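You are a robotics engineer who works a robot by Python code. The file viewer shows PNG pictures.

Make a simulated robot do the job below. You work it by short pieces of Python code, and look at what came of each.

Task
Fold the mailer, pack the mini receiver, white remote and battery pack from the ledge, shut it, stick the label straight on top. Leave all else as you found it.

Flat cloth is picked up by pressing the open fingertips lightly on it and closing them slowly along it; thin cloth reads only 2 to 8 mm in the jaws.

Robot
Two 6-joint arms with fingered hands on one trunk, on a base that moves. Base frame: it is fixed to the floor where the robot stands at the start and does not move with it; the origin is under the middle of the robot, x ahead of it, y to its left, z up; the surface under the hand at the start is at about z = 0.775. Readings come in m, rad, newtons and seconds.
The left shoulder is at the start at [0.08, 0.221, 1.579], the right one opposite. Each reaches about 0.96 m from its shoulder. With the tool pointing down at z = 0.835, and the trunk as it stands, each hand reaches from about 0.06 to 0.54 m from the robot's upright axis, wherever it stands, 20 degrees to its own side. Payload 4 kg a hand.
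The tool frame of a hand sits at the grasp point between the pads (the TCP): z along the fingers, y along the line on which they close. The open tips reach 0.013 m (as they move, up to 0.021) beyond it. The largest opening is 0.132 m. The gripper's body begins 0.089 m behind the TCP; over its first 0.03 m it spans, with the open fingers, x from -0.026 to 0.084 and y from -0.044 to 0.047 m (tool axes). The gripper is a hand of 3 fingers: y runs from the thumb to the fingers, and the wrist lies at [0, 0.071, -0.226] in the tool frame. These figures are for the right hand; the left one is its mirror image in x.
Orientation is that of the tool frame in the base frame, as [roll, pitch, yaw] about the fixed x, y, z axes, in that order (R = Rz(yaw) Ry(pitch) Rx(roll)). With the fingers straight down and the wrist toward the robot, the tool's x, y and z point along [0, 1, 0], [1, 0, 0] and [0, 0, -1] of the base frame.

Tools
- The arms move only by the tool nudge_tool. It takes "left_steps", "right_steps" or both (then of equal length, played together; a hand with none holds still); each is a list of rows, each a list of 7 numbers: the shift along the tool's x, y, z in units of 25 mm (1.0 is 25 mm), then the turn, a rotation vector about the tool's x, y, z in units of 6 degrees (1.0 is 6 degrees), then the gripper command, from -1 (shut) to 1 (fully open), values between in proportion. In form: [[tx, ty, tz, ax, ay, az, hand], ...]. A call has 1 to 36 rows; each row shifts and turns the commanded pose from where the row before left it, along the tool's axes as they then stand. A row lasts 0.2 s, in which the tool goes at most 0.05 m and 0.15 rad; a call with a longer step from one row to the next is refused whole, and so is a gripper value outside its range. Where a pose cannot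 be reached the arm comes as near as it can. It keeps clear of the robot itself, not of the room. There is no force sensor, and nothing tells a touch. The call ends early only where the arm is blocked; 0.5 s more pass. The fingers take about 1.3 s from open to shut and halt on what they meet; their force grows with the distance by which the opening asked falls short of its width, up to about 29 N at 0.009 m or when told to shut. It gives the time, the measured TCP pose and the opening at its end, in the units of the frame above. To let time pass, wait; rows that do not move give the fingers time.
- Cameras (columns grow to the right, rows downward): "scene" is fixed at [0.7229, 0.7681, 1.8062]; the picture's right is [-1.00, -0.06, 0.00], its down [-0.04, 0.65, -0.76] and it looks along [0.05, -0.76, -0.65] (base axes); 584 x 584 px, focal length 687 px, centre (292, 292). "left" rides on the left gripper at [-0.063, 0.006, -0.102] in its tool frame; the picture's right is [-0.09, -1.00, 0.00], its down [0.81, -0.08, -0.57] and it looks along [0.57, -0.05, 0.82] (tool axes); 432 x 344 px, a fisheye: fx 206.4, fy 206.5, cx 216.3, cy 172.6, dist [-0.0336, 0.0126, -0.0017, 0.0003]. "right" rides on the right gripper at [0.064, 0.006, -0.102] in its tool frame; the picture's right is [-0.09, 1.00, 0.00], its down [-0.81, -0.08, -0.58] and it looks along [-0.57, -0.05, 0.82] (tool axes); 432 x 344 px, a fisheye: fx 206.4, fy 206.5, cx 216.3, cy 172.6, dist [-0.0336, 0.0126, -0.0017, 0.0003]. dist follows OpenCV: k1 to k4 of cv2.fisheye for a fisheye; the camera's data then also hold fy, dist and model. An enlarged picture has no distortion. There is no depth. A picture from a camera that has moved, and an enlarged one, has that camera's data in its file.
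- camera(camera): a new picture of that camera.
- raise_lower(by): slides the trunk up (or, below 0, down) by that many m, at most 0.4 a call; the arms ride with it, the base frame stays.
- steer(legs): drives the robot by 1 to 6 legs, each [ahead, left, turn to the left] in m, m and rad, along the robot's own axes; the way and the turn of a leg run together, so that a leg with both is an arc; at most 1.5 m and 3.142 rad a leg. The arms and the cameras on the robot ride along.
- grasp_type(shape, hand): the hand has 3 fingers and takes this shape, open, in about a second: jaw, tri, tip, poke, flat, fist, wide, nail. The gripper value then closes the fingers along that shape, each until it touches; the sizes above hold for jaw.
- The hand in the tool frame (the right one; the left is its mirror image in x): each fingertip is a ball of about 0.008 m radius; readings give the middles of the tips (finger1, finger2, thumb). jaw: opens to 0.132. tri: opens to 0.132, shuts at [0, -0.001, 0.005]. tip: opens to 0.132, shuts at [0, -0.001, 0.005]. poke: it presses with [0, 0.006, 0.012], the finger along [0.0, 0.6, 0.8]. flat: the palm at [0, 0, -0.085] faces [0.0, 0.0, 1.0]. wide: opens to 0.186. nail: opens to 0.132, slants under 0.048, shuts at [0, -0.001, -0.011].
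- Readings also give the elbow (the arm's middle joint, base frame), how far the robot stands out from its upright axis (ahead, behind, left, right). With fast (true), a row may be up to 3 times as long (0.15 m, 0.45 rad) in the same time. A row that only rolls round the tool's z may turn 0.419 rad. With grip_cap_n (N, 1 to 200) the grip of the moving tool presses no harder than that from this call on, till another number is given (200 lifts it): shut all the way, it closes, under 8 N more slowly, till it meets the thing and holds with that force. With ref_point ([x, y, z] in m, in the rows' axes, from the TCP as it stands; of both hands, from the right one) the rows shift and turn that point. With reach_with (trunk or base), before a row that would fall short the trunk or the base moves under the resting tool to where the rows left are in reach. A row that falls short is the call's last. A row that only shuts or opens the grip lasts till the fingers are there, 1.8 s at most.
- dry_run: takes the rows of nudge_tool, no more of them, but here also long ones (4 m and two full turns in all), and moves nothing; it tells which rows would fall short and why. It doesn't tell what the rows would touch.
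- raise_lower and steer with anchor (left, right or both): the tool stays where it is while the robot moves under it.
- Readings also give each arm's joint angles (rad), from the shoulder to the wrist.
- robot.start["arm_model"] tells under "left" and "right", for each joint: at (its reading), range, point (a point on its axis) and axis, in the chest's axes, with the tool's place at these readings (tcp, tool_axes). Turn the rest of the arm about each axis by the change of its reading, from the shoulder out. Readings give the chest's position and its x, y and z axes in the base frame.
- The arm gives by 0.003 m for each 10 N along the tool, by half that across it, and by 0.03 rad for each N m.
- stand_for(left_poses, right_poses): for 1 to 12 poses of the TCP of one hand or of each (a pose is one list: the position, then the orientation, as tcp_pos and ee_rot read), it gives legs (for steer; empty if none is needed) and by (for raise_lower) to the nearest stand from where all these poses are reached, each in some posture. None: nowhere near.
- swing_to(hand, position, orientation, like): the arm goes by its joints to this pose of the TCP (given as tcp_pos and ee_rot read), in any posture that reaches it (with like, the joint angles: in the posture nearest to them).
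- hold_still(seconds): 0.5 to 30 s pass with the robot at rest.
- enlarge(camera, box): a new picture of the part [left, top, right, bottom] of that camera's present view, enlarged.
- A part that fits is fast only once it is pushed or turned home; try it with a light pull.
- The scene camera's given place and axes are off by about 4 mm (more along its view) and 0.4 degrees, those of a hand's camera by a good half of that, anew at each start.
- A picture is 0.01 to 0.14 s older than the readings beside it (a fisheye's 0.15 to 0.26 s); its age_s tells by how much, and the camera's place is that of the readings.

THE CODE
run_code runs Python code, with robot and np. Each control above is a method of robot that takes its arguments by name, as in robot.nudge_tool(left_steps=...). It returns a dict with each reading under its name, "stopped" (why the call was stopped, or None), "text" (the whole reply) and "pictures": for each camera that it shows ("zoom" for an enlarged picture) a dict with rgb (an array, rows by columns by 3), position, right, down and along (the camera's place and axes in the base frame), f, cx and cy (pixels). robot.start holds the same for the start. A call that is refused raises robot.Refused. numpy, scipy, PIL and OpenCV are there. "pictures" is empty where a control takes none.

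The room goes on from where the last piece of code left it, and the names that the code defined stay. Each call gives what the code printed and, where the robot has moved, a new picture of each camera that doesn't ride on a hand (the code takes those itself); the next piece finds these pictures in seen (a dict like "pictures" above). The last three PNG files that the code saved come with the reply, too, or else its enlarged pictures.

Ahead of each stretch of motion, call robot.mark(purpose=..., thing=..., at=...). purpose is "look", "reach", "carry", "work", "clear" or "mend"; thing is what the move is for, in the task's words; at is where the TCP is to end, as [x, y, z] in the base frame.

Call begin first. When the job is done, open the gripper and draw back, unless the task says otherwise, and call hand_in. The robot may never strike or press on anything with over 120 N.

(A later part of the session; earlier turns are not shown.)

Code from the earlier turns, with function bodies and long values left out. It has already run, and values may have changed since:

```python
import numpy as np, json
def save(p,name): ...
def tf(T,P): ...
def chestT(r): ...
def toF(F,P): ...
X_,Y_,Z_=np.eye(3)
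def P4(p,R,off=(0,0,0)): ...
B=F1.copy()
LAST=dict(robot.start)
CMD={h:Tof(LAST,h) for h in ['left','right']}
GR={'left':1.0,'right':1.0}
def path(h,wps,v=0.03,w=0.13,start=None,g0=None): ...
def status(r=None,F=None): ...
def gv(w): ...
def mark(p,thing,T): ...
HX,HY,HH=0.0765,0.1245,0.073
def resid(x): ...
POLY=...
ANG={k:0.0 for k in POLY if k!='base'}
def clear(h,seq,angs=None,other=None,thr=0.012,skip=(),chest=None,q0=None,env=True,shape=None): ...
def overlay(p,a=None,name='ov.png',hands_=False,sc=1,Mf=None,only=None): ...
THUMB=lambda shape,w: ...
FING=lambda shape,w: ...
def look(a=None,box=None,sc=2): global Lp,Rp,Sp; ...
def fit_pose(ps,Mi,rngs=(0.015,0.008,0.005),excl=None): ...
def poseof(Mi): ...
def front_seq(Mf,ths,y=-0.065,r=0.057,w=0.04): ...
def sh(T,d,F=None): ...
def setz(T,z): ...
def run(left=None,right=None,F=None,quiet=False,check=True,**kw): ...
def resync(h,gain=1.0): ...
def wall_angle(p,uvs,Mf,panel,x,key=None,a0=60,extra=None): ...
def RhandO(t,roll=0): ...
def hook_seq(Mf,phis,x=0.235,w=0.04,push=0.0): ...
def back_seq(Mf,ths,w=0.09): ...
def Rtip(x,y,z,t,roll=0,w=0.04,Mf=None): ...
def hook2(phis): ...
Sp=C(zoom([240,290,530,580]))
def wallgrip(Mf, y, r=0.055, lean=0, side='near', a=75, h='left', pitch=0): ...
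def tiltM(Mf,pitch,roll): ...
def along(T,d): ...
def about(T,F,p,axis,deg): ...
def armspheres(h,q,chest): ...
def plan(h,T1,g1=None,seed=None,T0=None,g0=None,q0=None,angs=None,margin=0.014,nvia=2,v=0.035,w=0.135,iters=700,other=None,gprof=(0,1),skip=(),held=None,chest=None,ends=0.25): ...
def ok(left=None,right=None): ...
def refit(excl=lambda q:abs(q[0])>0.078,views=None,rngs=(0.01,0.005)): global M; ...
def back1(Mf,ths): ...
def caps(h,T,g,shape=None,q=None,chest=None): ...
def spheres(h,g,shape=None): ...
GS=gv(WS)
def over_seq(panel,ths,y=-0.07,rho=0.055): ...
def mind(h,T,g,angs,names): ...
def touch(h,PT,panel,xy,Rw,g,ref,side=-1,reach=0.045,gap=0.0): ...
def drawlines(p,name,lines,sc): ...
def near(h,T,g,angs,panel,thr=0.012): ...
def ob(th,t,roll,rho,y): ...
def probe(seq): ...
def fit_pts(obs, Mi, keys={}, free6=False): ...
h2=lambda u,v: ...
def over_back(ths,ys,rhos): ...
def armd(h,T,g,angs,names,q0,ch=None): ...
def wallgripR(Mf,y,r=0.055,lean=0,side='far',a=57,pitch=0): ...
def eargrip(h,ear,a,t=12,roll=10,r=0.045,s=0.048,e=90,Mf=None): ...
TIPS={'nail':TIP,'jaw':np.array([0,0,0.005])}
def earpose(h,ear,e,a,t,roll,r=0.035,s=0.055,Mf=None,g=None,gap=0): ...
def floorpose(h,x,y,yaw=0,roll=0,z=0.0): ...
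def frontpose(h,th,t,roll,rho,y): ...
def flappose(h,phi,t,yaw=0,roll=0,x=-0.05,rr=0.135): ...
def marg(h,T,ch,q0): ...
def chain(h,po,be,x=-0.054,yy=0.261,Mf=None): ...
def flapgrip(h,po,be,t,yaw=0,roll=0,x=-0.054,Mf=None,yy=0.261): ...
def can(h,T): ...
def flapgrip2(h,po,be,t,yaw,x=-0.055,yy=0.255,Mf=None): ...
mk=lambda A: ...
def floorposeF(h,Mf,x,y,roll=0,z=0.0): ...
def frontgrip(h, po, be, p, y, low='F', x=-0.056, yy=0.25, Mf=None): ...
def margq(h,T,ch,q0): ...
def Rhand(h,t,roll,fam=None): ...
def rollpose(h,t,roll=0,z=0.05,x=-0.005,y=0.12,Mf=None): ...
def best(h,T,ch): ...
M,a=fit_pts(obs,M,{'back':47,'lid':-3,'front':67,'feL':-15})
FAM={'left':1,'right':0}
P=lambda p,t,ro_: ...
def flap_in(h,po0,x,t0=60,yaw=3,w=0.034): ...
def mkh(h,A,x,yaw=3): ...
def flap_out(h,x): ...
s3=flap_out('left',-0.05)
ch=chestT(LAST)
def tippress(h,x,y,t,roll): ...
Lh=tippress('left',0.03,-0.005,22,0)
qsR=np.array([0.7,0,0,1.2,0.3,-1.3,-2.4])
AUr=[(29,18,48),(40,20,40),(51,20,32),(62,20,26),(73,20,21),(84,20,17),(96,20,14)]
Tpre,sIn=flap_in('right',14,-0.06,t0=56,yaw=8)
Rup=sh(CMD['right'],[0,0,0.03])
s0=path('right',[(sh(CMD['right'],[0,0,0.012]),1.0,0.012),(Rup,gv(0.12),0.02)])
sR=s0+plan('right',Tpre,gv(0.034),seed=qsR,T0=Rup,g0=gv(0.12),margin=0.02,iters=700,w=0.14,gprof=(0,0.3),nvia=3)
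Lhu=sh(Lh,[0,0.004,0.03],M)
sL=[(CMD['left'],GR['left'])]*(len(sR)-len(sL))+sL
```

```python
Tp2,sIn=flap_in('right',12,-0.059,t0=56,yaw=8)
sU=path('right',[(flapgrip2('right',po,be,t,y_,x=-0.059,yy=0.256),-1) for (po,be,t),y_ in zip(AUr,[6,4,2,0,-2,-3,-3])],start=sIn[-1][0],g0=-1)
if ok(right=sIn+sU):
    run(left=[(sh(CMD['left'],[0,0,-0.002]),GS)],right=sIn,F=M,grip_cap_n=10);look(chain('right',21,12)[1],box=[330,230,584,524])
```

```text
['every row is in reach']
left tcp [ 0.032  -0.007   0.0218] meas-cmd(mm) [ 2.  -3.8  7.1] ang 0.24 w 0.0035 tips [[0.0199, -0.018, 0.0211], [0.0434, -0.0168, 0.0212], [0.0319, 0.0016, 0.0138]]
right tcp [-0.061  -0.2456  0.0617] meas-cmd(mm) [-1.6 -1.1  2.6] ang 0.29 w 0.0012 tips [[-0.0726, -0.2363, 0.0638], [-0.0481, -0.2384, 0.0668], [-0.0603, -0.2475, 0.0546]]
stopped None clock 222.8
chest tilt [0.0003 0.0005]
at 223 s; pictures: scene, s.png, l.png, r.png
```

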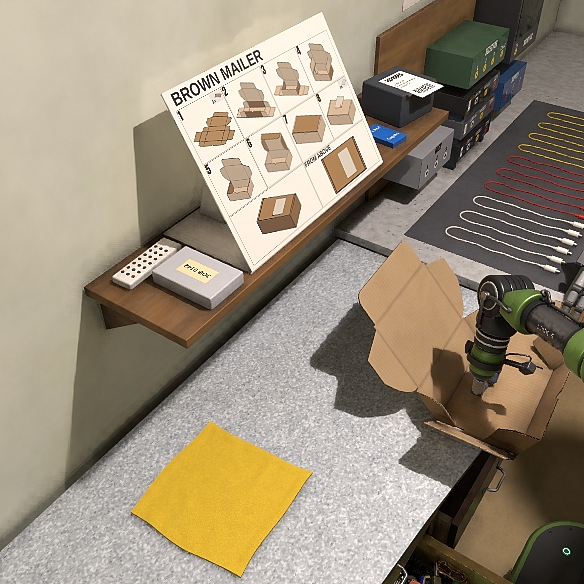

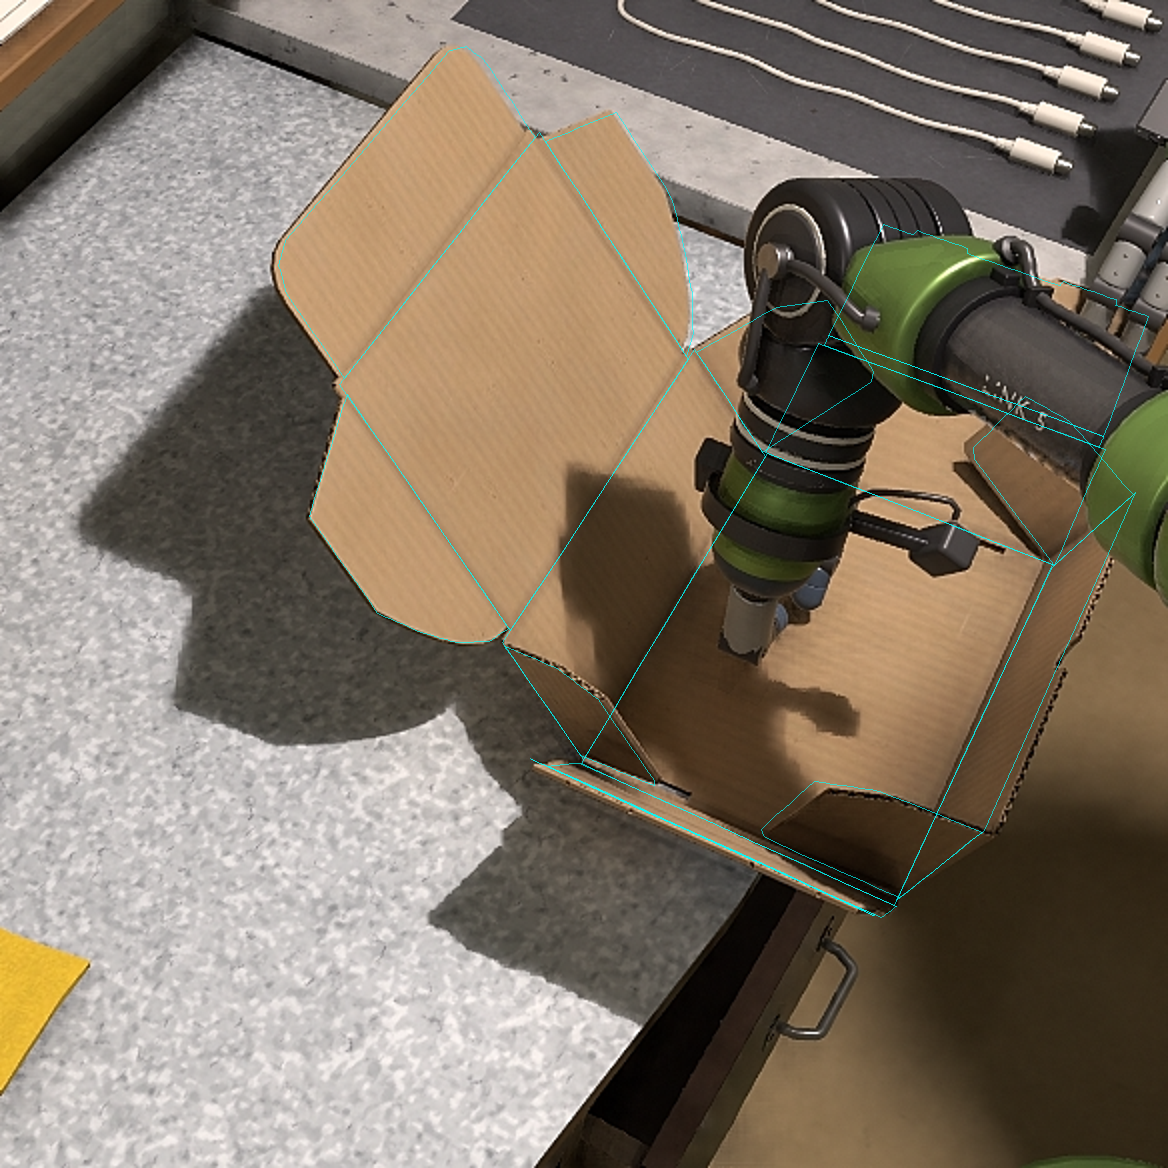

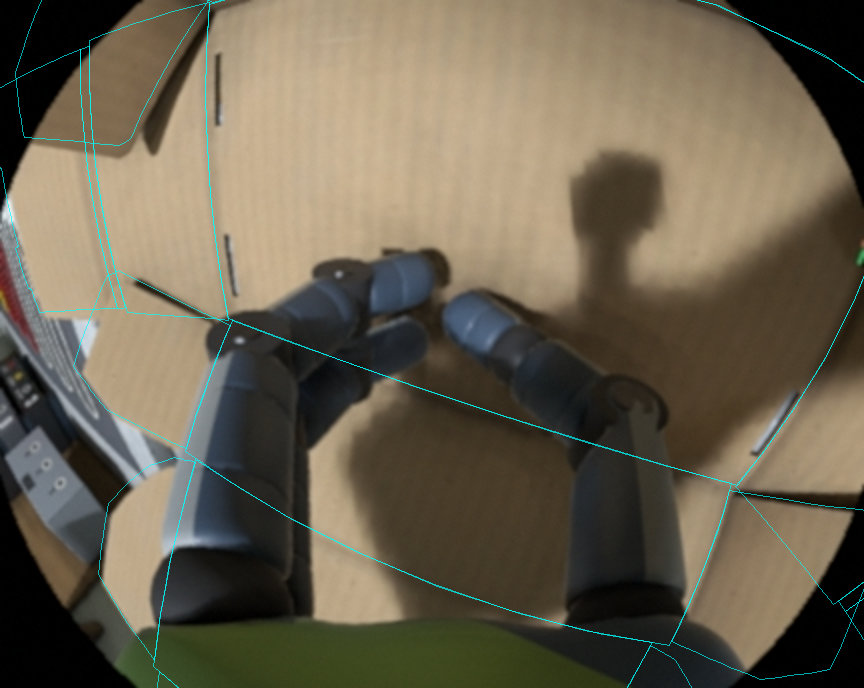

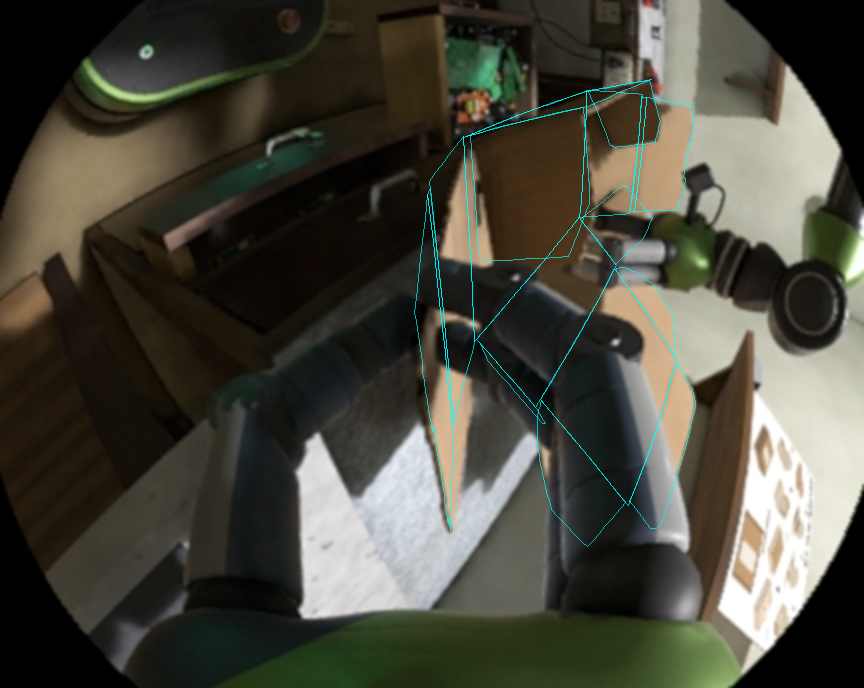

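```python
mark('work','mailer right side wall',sU[-1][0])
run(right=sU,F=M);look({**chain('right',96,20)[1],'beR':100,'feR':100},box=[330,230,584,524])
```

```text
left tcp [ 0.0323 -0.0073  0.0222] meas-cmd(mm) [ 2.3 -4.1  7.5] ang 0.37 w 0.0035 tips [[0.0202, -0.0183, 0.0215], [0.0437, -0.0171, 0.0216], [0.0322, 0.0012, 0.0142]]
right tcp [-0.062  -0.0961  0.1327] meas-cmd(mm) [-3.2 -2.9  4.2] ang 0.83 w 0.0015 tips [[-0.0741, -0.0892, 0.1309], [-0.0499, -0.0844, 0.1291], [-0.0622, -0.1012, 0.1298]]
stopped None clock 225.1
chest tilt [0.0005 0.0004]
at 225 s; pictures: scene, s.png, l.png, r.png
```

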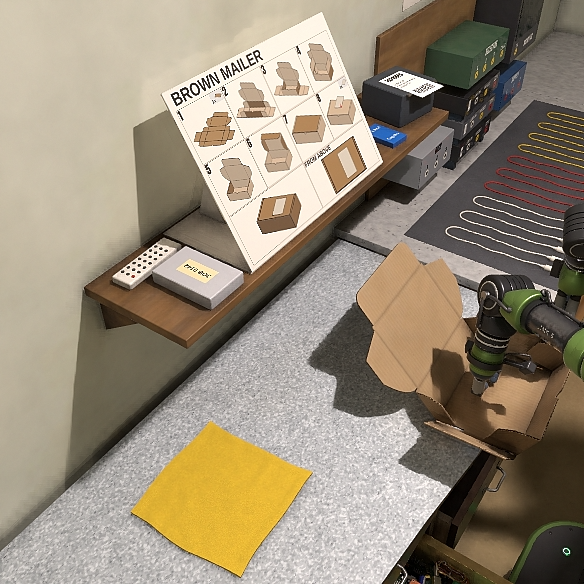

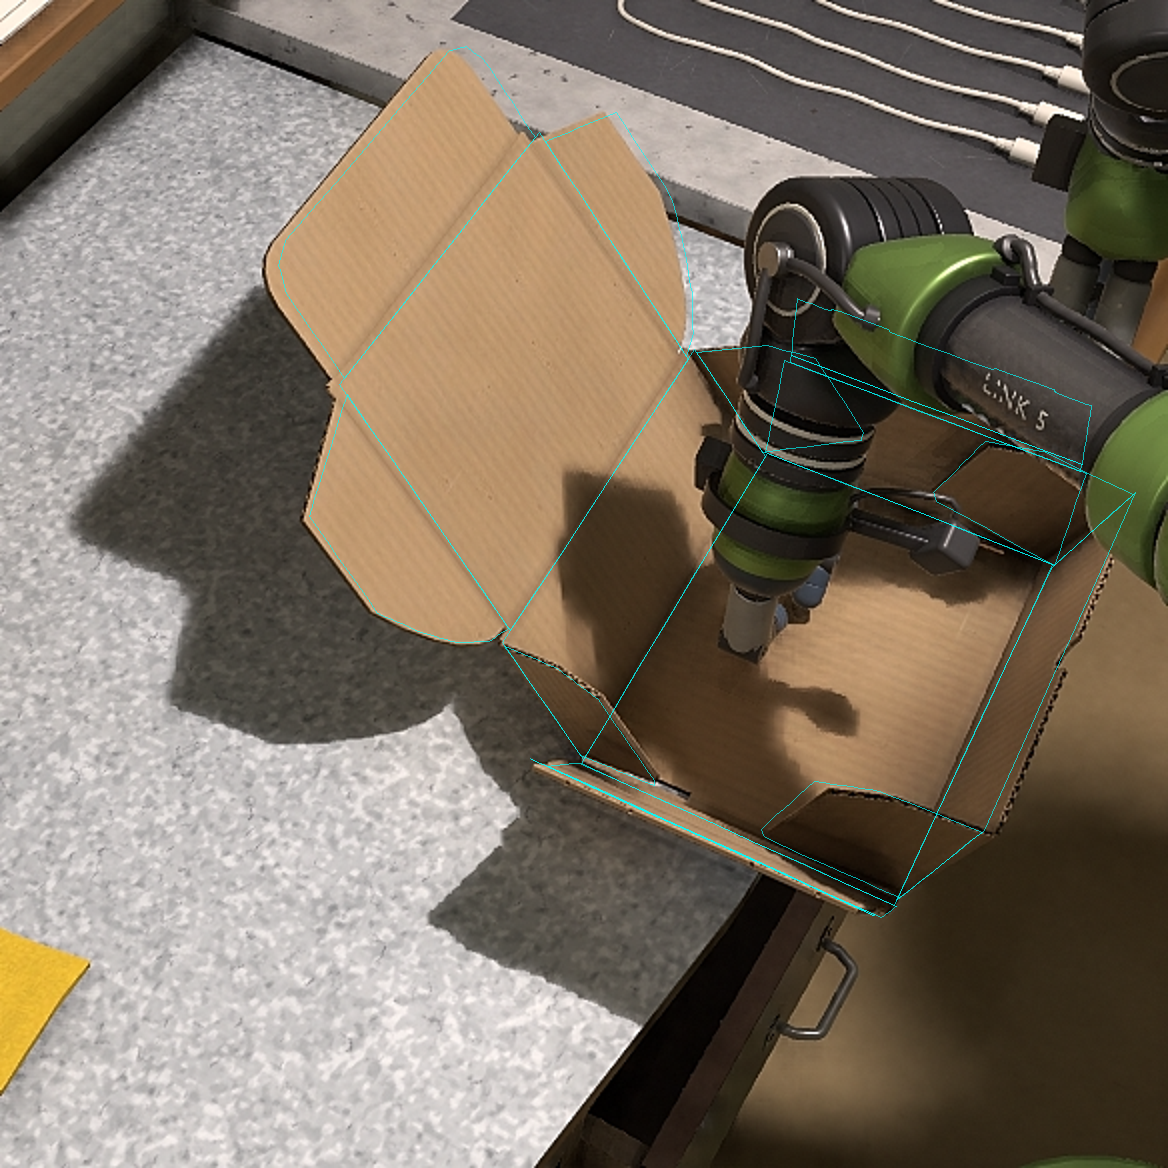

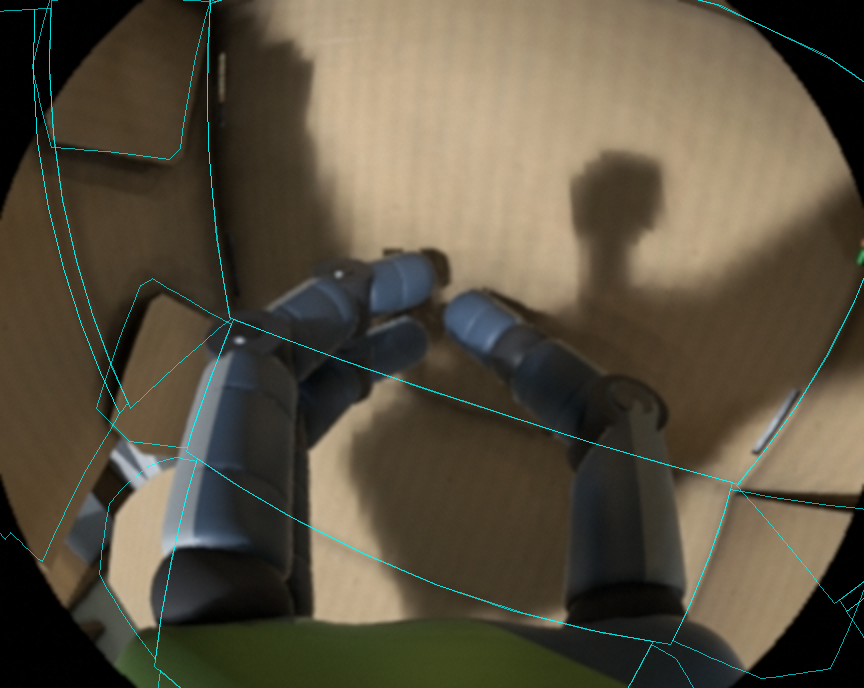

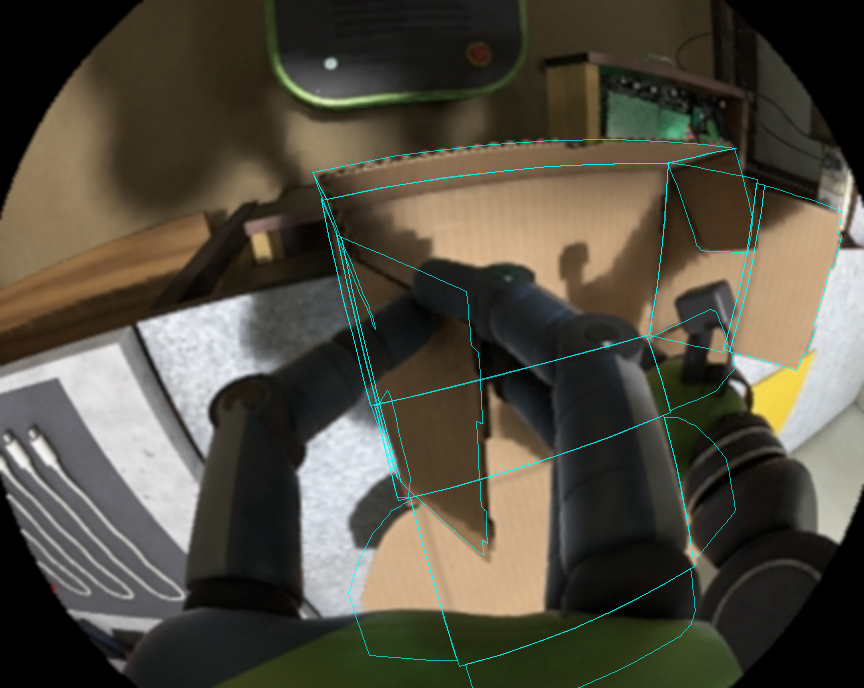

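```python
ANG.update(back=46,front=68,beL=60,feL=70)
sRx=path('right',[(flapgrip2('right',po,be,t,y_,x=-0.059,yy=0.256),-1) for po,be,t,y_ in ((80,19,19,-2),(62,16,27,0))],v=0.035)
ANG.update(outR=62,spR=8,inR=8,beR=66,feR=76)
Tg=eargrip('left','beL',46,t=5,roll=-18,r=0.042,s=0.049)
Tu=sh(along(Tg,-0.05),[0,0.014,0],M)
def upr(T,a0,a1): return about(T,M,[HX,0,0],-Y_,a1-a0)
aa=[54,62,70,78,85,90];up=[(upr(Tg,46,a),-1) for a in aa]
print(toF(M,tf(Tg,[0,0,0.004])),toF(M,tf(up[-1][0],[0,0,0.004])),toF(M,tf(up[-1][0],[0,0.071,-0.226])),toF(M,tf(up[-1][0],[-0.07,0.006,-0.11])))
L0=sh(CMD['left'],[0,0,0.02])
sL=path('left',[(L0,GS,0.02)])+plan('left',Tu,gv(0.06),T0=L0,margin=0.016,iters=400,other=(sRx[-1][0],-1),gprof=(0.5,1),v=0.03)
sD=path('left',[(sh(Tg,[0,0.012,0],M),gv(0.055),0.018),(Tg,gv(0.02),0.006)],start=Tu,g0=gv(0.06))+[(Tg,-1)]
clear('left',sL+sD,thr=0.015,other=(sRx[-1][0],-1))
clear('left',up,[{'back':a,'beL':90,'feL':75} for a in aa],thr=0.03,other=(sRx[-1][0],-1),skip=('beL',))
ok(left=[(CMD['left'],GS)]*len(sRx)+sL+sD+up,right=sRx)
```

```text
[0.0704 0.1215 0.0643] [0.0275 0.1215 0.042 ] [-0.0757  0.0708  0.2535] [-0.0854  0.1255  0.1139]
plan left len 0.182 viol 0.0000 lim 0.000 mind [17, 19, 22, 25, 29, 33, 37, 41, 44, 43, 39, 37, 37, 37, 39, 39, 37, 36, 30, 25, 20, 17, 17, 17, 20, 24]
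left 14 rows; max err 0.0000 margins [1.27 1.26 0.81 2.34 0.05 1.6 ] maxstep 0.13 q_end [-0.36  0.31  0.    1.03 -0.46 -1.85 -1.28]
  t2-beL -8@12; ttip-beL -7@12; nail-outL 0@10; nail-beL 1@12; nail-spL 1@10; ttip-spL 3@10; ttip-outL 3@10; ttip-inL 3@10; t2-inL 5@10; nail-inL 7@10; t1-inL 11@10; t2-spL 13@10; t1-beL 13@13; nail-table 14@0; nail-base 15@0
left 6 rows; max err 0.0000 margins [1.21 0.96 1.   2.13 0.19 1.79] maxstep 0.14 q_end [-0.66 -0.2   0.    1.53 -0.73 -1.49 -0.6 ]
  t1-inL 11@5; t1-spL 12@5; t2-inL 13@5; t2-spL 13@5; t2-outL 14@5; nail-outL 14@5; t1-outL 15@5; ttip-outL 16@5; cam-feL 23@5; ttip-spL 23@5; nail-table 23@5; nail-base 24@5; ftip-outL 26@5; ttip-inL 27@5; nail-back 28@5; ftip-table 28@5; ftip-base 29@5
['every row is in reach']
at 225 s; pictures: scene
```

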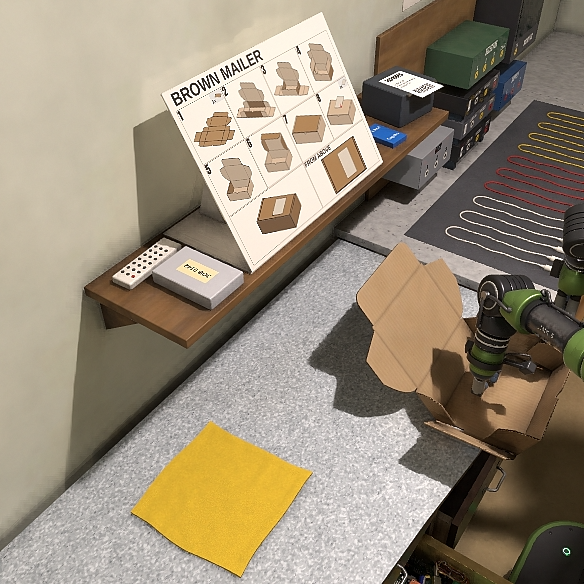

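```python
import inspect
print(ANG)
look(ANG,box=[330,230,584,524])
```

```text
{'front': 68, 'back': 46, 'lid': 0, 'tuck': 0.0, 'feL': 70, 'beL': 60, 'outL': 45, 'spL': 3, 'inL': 3, 'dustL': 0.0, 'feR': 76, 'beR': 66, 'outR': 62, 'spR': 8, 'inR': 8, 'dustR': 0.0}
at 225 s; pictures: s.png, l.png, r.png
```

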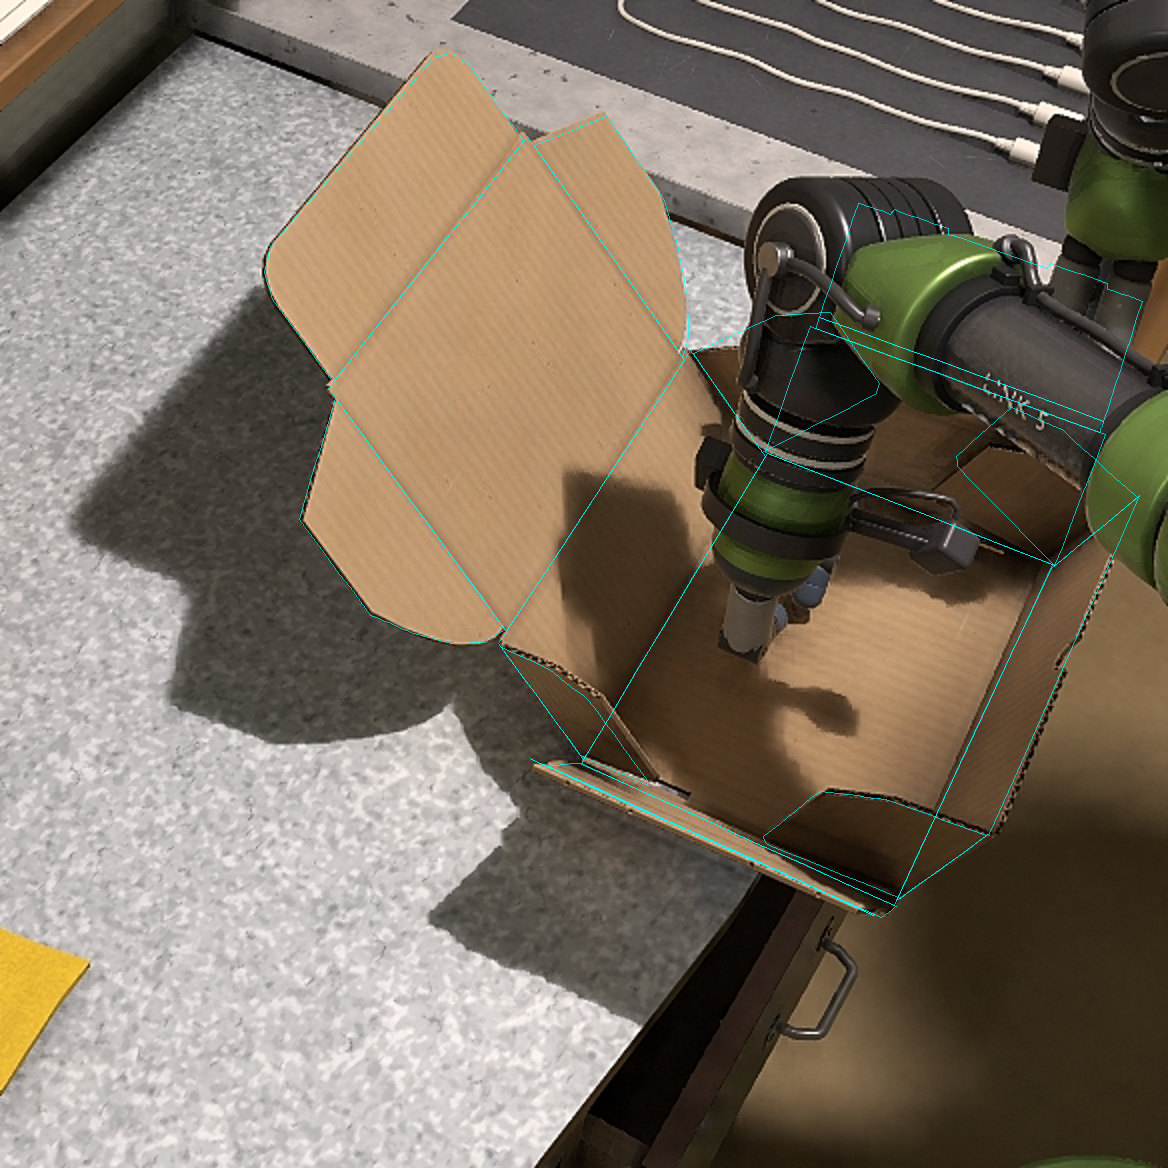

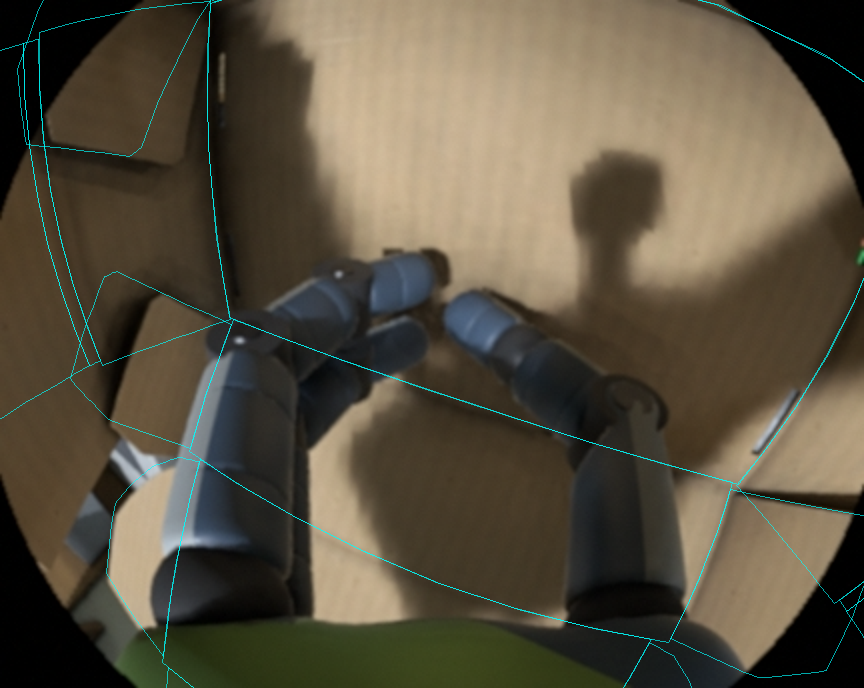

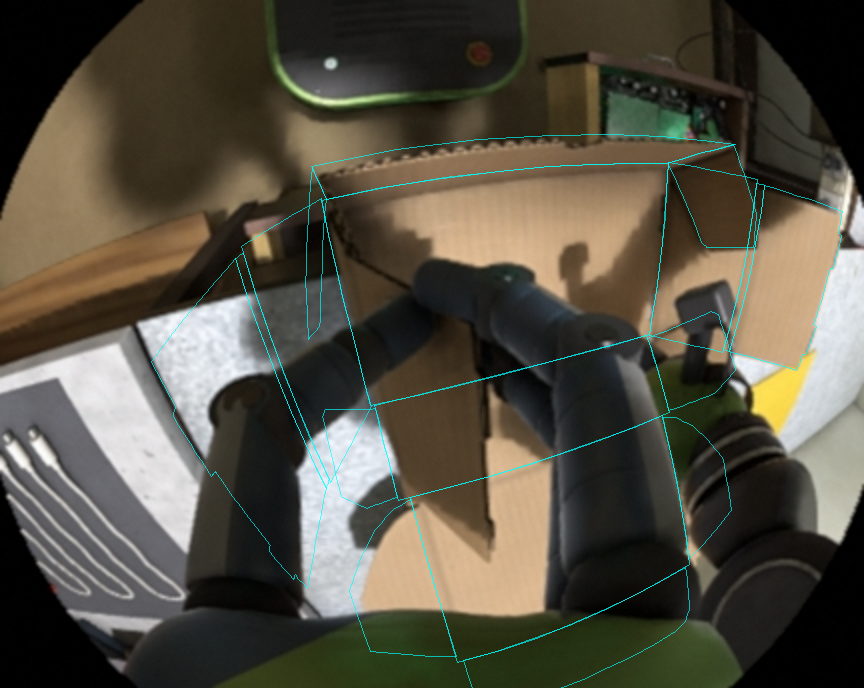

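```python
def showseq(s,F=None):
    F=M if F is None else F
    for i,(T,g) in enumerate(s): print(i,toF(F,T[:3,3]).round(4),'z',(F[:3,:3].T@T[:3,2]).round(2),'y',(F[:3,:3].T@T[:3,1]).round(2),'w %.3f'%((g+1)/2*0.132))
print('sRx');showseq(sRx);print('sL');showseq(sL);print('sD');showseq(sD);print('up');showseq(up)
print(POLY['beL'],POLY['feL'],POLY['inL'],POLY['outL'])
status(F=M)
```

```text
sRx
0 [-0.0589 -0.1117  0.1306] z [-0.04  0.28 -0.96] y [0.03 0.96 0.28] w 0.000
1 [-0.0589 -0.1302  0.1326] z [-0.03  0.33 -0.94] y [0.02 0.95 0.33] w 0.000
2 [-0.059  -0.1518  0.1283] z [-0.02  0.39 -0.92] y [0.01 0.92 0.39] w 0.000
3 [-0.059  -0.1733  0.1241] z [ 0.    0.45 -0.89] y [-0.    0.89  0.45] w 0.000
sL
0 [ 0.03   -0.0031  0.0347] z [-0.   -0.37 -0.93] y [ 0.   -0.93  0.37] w 0.004
1 [0.0377 0.016  0.0445] z [-0.12 -0.37 -0.92] y [ 0.03 -0.93  0.36] w 0.004
2 [0.0467 0.0363 0.0604] z [-0.2  -0.35 -0.92] y [ 0.04 -0.94  0.35] w 0.004
3 [0.0573 0.0549 0.0771] z [-0.21 -0.28 -0.93] y [-0.   -0.96  0.29] w 0.004
4 [0.0691 0.0726 0.0941] z [-0.17 -0.2  -0.97] y [-0.05 -0.98  0.21] w 0.009
5 [0.0801 0.0923 0.1094] z [-0.14 -0.11 -0.98] y [-0.07 -0.99  0.12] w 0.025
6 [0.0863 0.1178 0.1149] z [-0.21 -0.07 -0.98] y [-0.03 -1.    0.08] w 0.044
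7 [0.0871 0.1402 0.1154] z [-0.31 -0.09 -0.95] y [ 0.03 -1.    0.08] w 0.060
sD
0 [0.0819 0.1381 0.0996] z [-0.31 -0.09 -0.95] y [ 0.03 -1.    0.08] w 0.058
1 [0.0768 0.136  0.0838] z [-0.31 -0.09 -0.95] y [ 0.03 -1.    0.08] w 0.057
2 [0.0717 0.1338 0.068 ] z [-0.31 -0.09 -0.95] y [ 0.03 -1.    0.08] w 0.055
3 [0.0717 0.1278 0.068 ] z [-0.31 -0.09 -0.95] y [ 0.03 -1.    0.08] w 0.037
4 [0.0717 0.1218 0.068 ] z [-0.31 -0.09 -0.95] y [ 0.03 -1.    0.08] w 0.020
5 [0.0717 0.1218 0.068 ] z [-0.31 -0.09 -0.95] y [ 0.03 -1.    0.08] w 0.000
up
0 [0.0622 0.1218 0.0667] z [-0.17 -0.09 -0.98] y [ 0.02 -1.    0.09] w 0.000
1 [0.0531 0.1218 0.0641] z [-0.03 -0.09 -1.  ] y [ 0.   -1.    0.09] w 0.000
2 [0.0444 0.1218 0.0602] z [ 0.1  -0.09 -0.99] y [-0.01 -1.    0.09] w 0.000
3 [0.0363 0.1218 0.0551] z [ 0.24 -0.09 -0.97] y [-0.02 -1.    0.08] w 0.000
4 [0.0299 0.1218 0.0498] z [ 0.36 -0.09 -0.93] y [-0.03 -1.    0.08] w 0.000
5 [0.0258 0.1218 0.0456] z [ 0.44 -0.09 -0.9 ] y [-0.04 -1.    0.08] w 0.000
[(0.0795, 0.1215), (0.0795, 0.189), (0.084, 0.1935), (0.132, 0.1935), (0.1445, 0.169), (0.1475, 0.1215)] [(-0.0795, 0.1215), (-0.0795, 0.189), (-0.084, 0.1935), (-0.132, 0.1935), (-0.1445, 0.169), (-0.1475, 0.1215)] [(-0.0745, 0.2045), (0.0745, 0.2045), (0.072, 0.275), (0.055, 0.275), (0.054, 0.278), (0.026, 0.278), (0.025, 0.275), (-0.025, 0.275), (-0.026, 0.278), (-0.054, 0.278), (-0.055, 0.275), (-0.072, 0.275)] [(-0.0775, 0.1245), (0.0775, 0.1245), (0.0775, 0.198), (-0.0775, 0.198)]
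left tcp [ 0.0323 -0.0073  0.0222] meas-cmd(mm) [ 2.3 -4.1  7.5] ang 0.37 w 0.0035 tips [[0.0202, -0.0183, 0.0215], [0.0437, -0.0171, 0.0216], [0.0322, 0.0012, 0.0142]]
right tcp [-0.062  -0.0961  0.1327] meas-cmd(mm) [-3.2 -2.9  4.2] ang 0.83 w 0.0015 tips [[-0.0741, -0.0892, 0.1309], [-0.0499, -0.0844, 0.1291], [-0.0622, -0.1012, 0.1298]]
stopped None clock 225.1
at 225 s; pictures: none, as the robot has not moved
```

```python
Tg=eargrip('left','beL',46,t=5,roll=-18,r=.042,s=.049)
Tu=sL[-1][0]
Tu=sh(Tu,[0,-0.002,0],M)
sL=sL[:-1]+[(Tu,gv(0.05))]
sL[-2]=(sL[-2][0],gv(0.04))
ok(right=sRx)
mark('work','mailer: ease the right side wall',sRx[-1][0])
run(right=sRx,F=M)
ok(left=sL)
mark('reach','mailer: left back ear',Tg)
run(left=sL,F=M,grip_cap_n=18)
look(ANG,box=[330,230,584,524])
```

```text
['every row is in reach']
left tcp [ 0.0323 -0.0073  0.0221] meas-cmd(mm) [ 2.3 -4.2  7.4] ang 0.37 w 0.0038 tips [[0.0202, -0.0184, 0.0214], [0.0437, -0.0172, 0.0215], [0.0322, 0.0011, 0.0141]]
right tcp [-0.0604 -0.1749  0.1267] meas-cmd(mm) [-1.4 -1.6  2.6] ang 0.60 w 0.0004 tips [[-0.0723, -0.1702, 0.1248], [-0.0486, -0.1637, 0.1268], [-0.0599, -0.1791, 0.1216]]
stopped None clock 226.7
chest tilt [0.0004 0.0006]
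['every row is in reach']
left tcp [0.0875 0.1353 0.1136] meas-cmd(mm) [ 0.4 -2.9 -1.8] ang 0.29 w 0.0487 tips [[0.0758, 0.1023, 0.1156], [0.0981, 0.1032, 0.1073], [0.0846, 0.1686, 0.1063]]
right tcp [-0.0602 -0.1756  0.1261] meas-cmd(mm) [-1.2 -2.3  2. ] ang 0.35 w 0.0008 tips [[-0.0722, -0.1696, 0.1251], [-0.0484, -0.1675, 0.1267], [-0.0598, -0.1798, 0.1209]]
stopped None clock 228.9
chest tilt [-0.0018  0.0003]
at 229 s; pictures: scene, s.png, l.png, r.png
```

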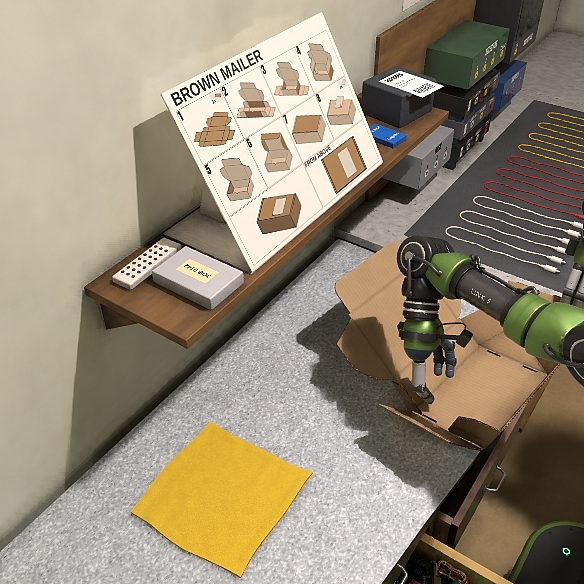

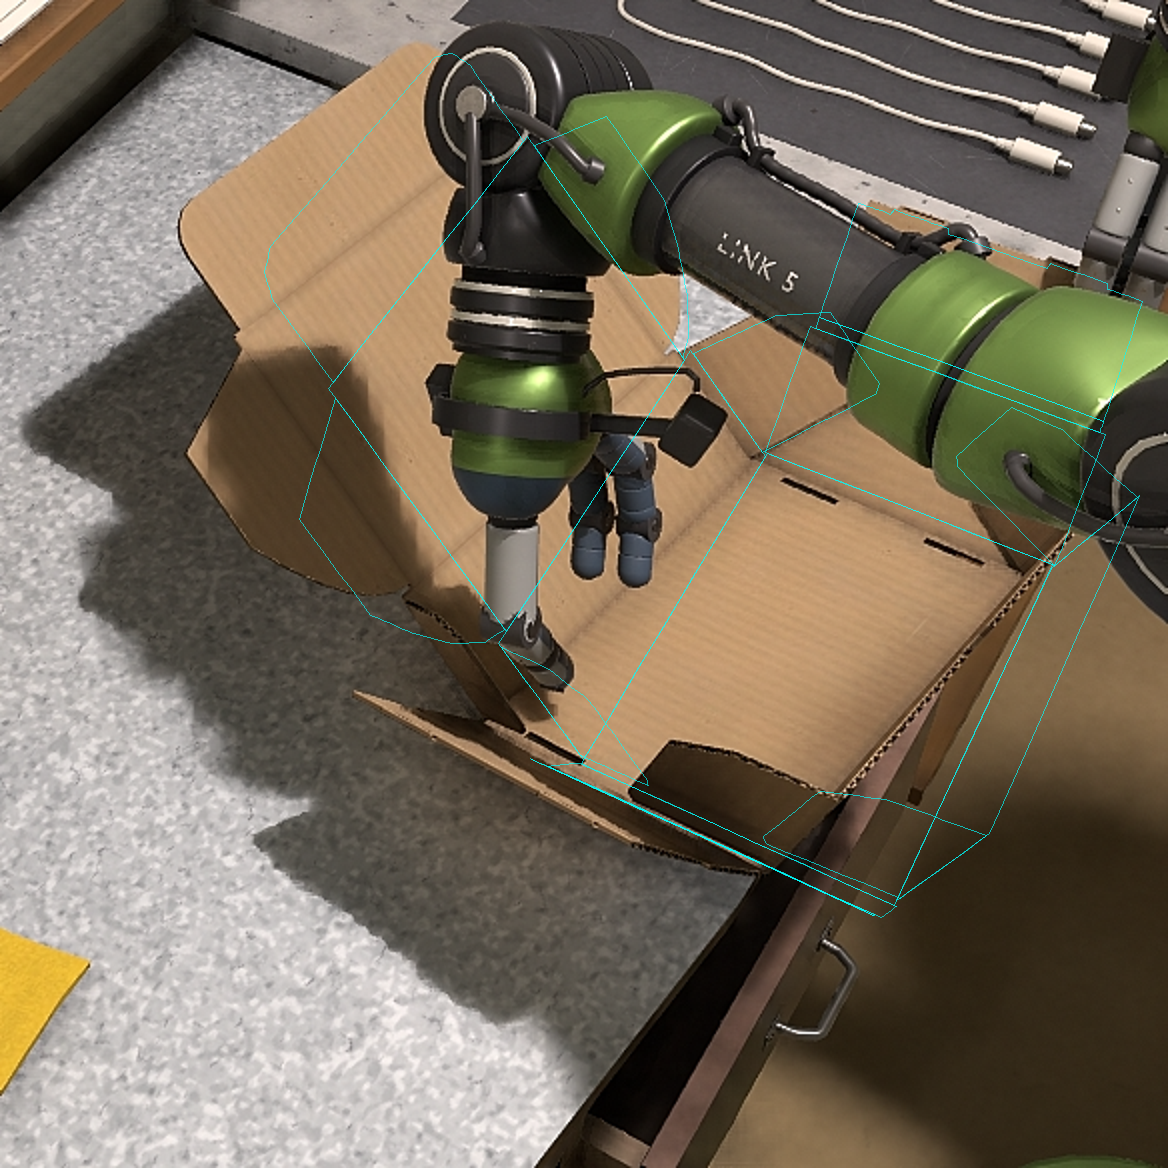

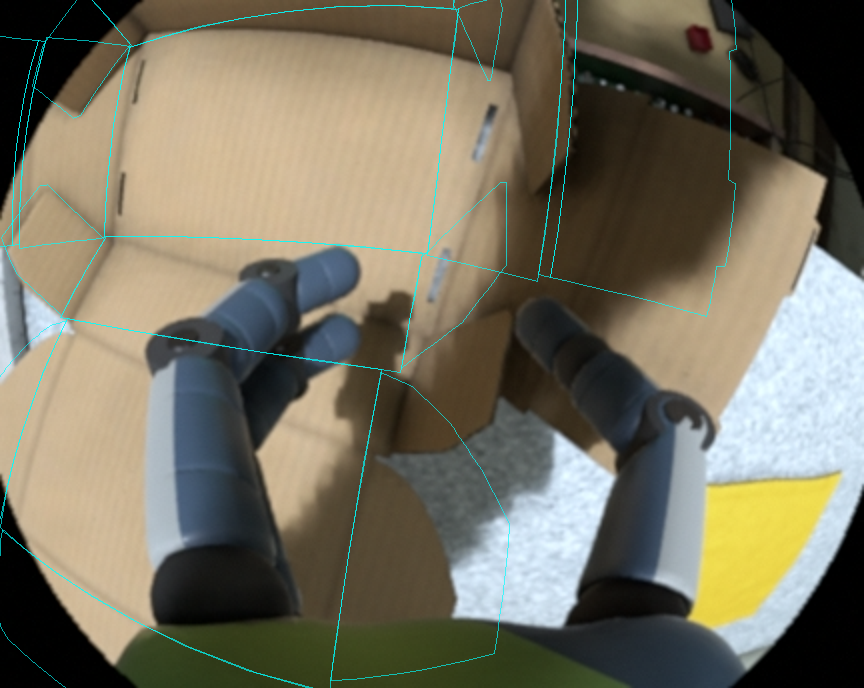

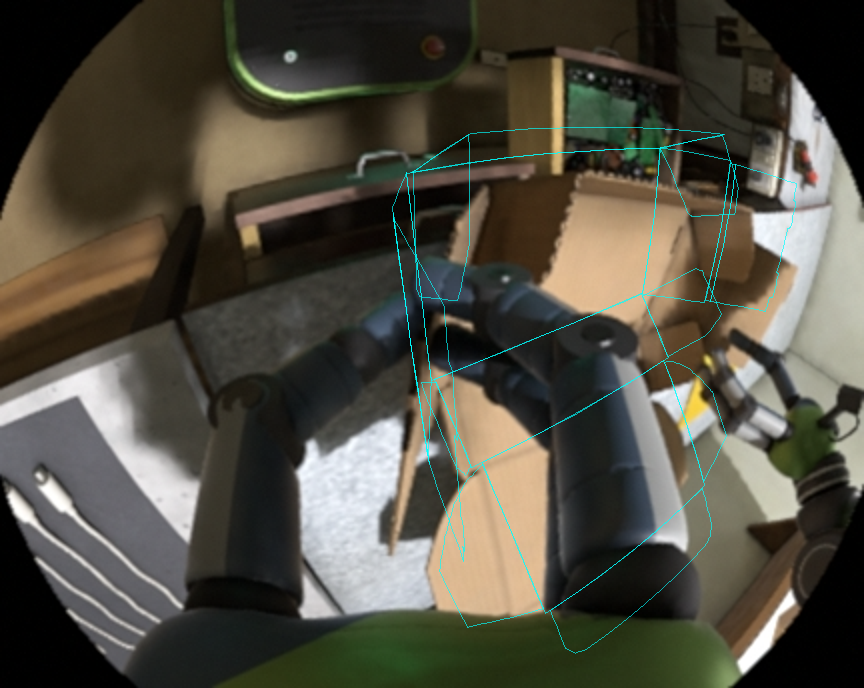

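```python
print(POLY['dustL'],POLY['lid'],POLY['tuck'],POLY['front'],POLY['back'])
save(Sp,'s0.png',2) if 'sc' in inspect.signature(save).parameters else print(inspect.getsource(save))
```

```text
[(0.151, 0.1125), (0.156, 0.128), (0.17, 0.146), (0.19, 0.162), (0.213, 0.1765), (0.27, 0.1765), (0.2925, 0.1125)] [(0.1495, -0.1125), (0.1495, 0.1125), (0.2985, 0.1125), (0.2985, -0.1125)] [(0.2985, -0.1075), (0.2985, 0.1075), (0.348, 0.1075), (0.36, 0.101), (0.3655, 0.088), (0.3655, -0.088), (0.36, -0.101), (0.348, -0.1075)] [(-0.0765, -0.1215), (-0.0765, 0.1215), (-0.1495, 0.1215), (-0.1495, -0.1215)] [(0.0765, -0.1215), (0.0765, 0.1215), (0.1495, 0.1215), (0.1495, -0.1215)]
at 229 s; pictures: none, as the robot has not moved
```

```python
obs=[(Sp,'base',(0.04,-0.117),h2(810,490)),(Sp,'base',(-0.04,-0.117),h2(954,551)),(Sp,'base',(0.04,0.117),h2(555,747)),
(Sp,'base',(0.0765,-0.1225),h2(755,457)),(Sp,'front',(-0.1495,0.1215),h2(840,797)),(Sp,'back',(0.1495,0.1215),h2(407,598)),(Sp,'dustL',(0.27,0.1765),h2(187,453)),(Sp,'lid',(0.2925,0.1125),h2(240,346)),
(Sp,'inL',(0.072,0.275),h2(355,692)),(Sp,'back',(0.1495,-0.1215),h2(668,353)),
(Lp,'base',(0.04,-0.117),h2(122,194)),(Lp,'base',(-0.04,-0.117),h2(139,82)),(Lp,'base',(0.04,0.117),h2(438,275)),(Lp,'base',(-0.04,0.117),h2(485,132)),(Lp,'back',(0.1495,0.1215),h2(394,452)),(Lp,'inL',(-0.072,0.275),h2(826,177))]
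M1,a1=fit_pts(obs,M,{'front':68,'back':46,'outL':45},True)
for p,n in ((Sp,'s.png'),(Lp,'l.png'),(Rp,'r.png')): overlay(p,a1,n,sc=2,Mf=M1)
print(toF(B,tf(M1,np.array([[HX,HY,0],[HX,-HY,0],[-HX,-HY,0],[-HX,HY,0]]))))
```

```text
res [[0.3, 0.7], [-0.3, 0.8], [0.9, 1.2], [-0.5, 1.3], [0.0, -0.0], [-2.3, 0.6], [-0.7, 0.3], [2.0, 0.7], [-0.9, 0.2], [3.9, -1.7], [-2.0, -0.1], [-1.5, 0.3], [-0.5, 1.1], [-1.0, 0.7], [-3.0, 5.5], [1.8, -1.7]] (array([-0.1303, -0.1377,  0.0137]), np.float64(-8.21)) [0.0142 0.003  0.1306] {'front': np.float64(65.7), 'back': np.float64(46.2), 'outL': np.float64(42.4)}
[[-0.0374 -0.0253  0.0041]
 [-0.073  -0.2717  0.0033]
 [-0.2232 -0.2501  0.0232]
 [-0.1876 -0.0037  0.024 ]]
at 229 s; pictures: s.png, l.png, r.png
```

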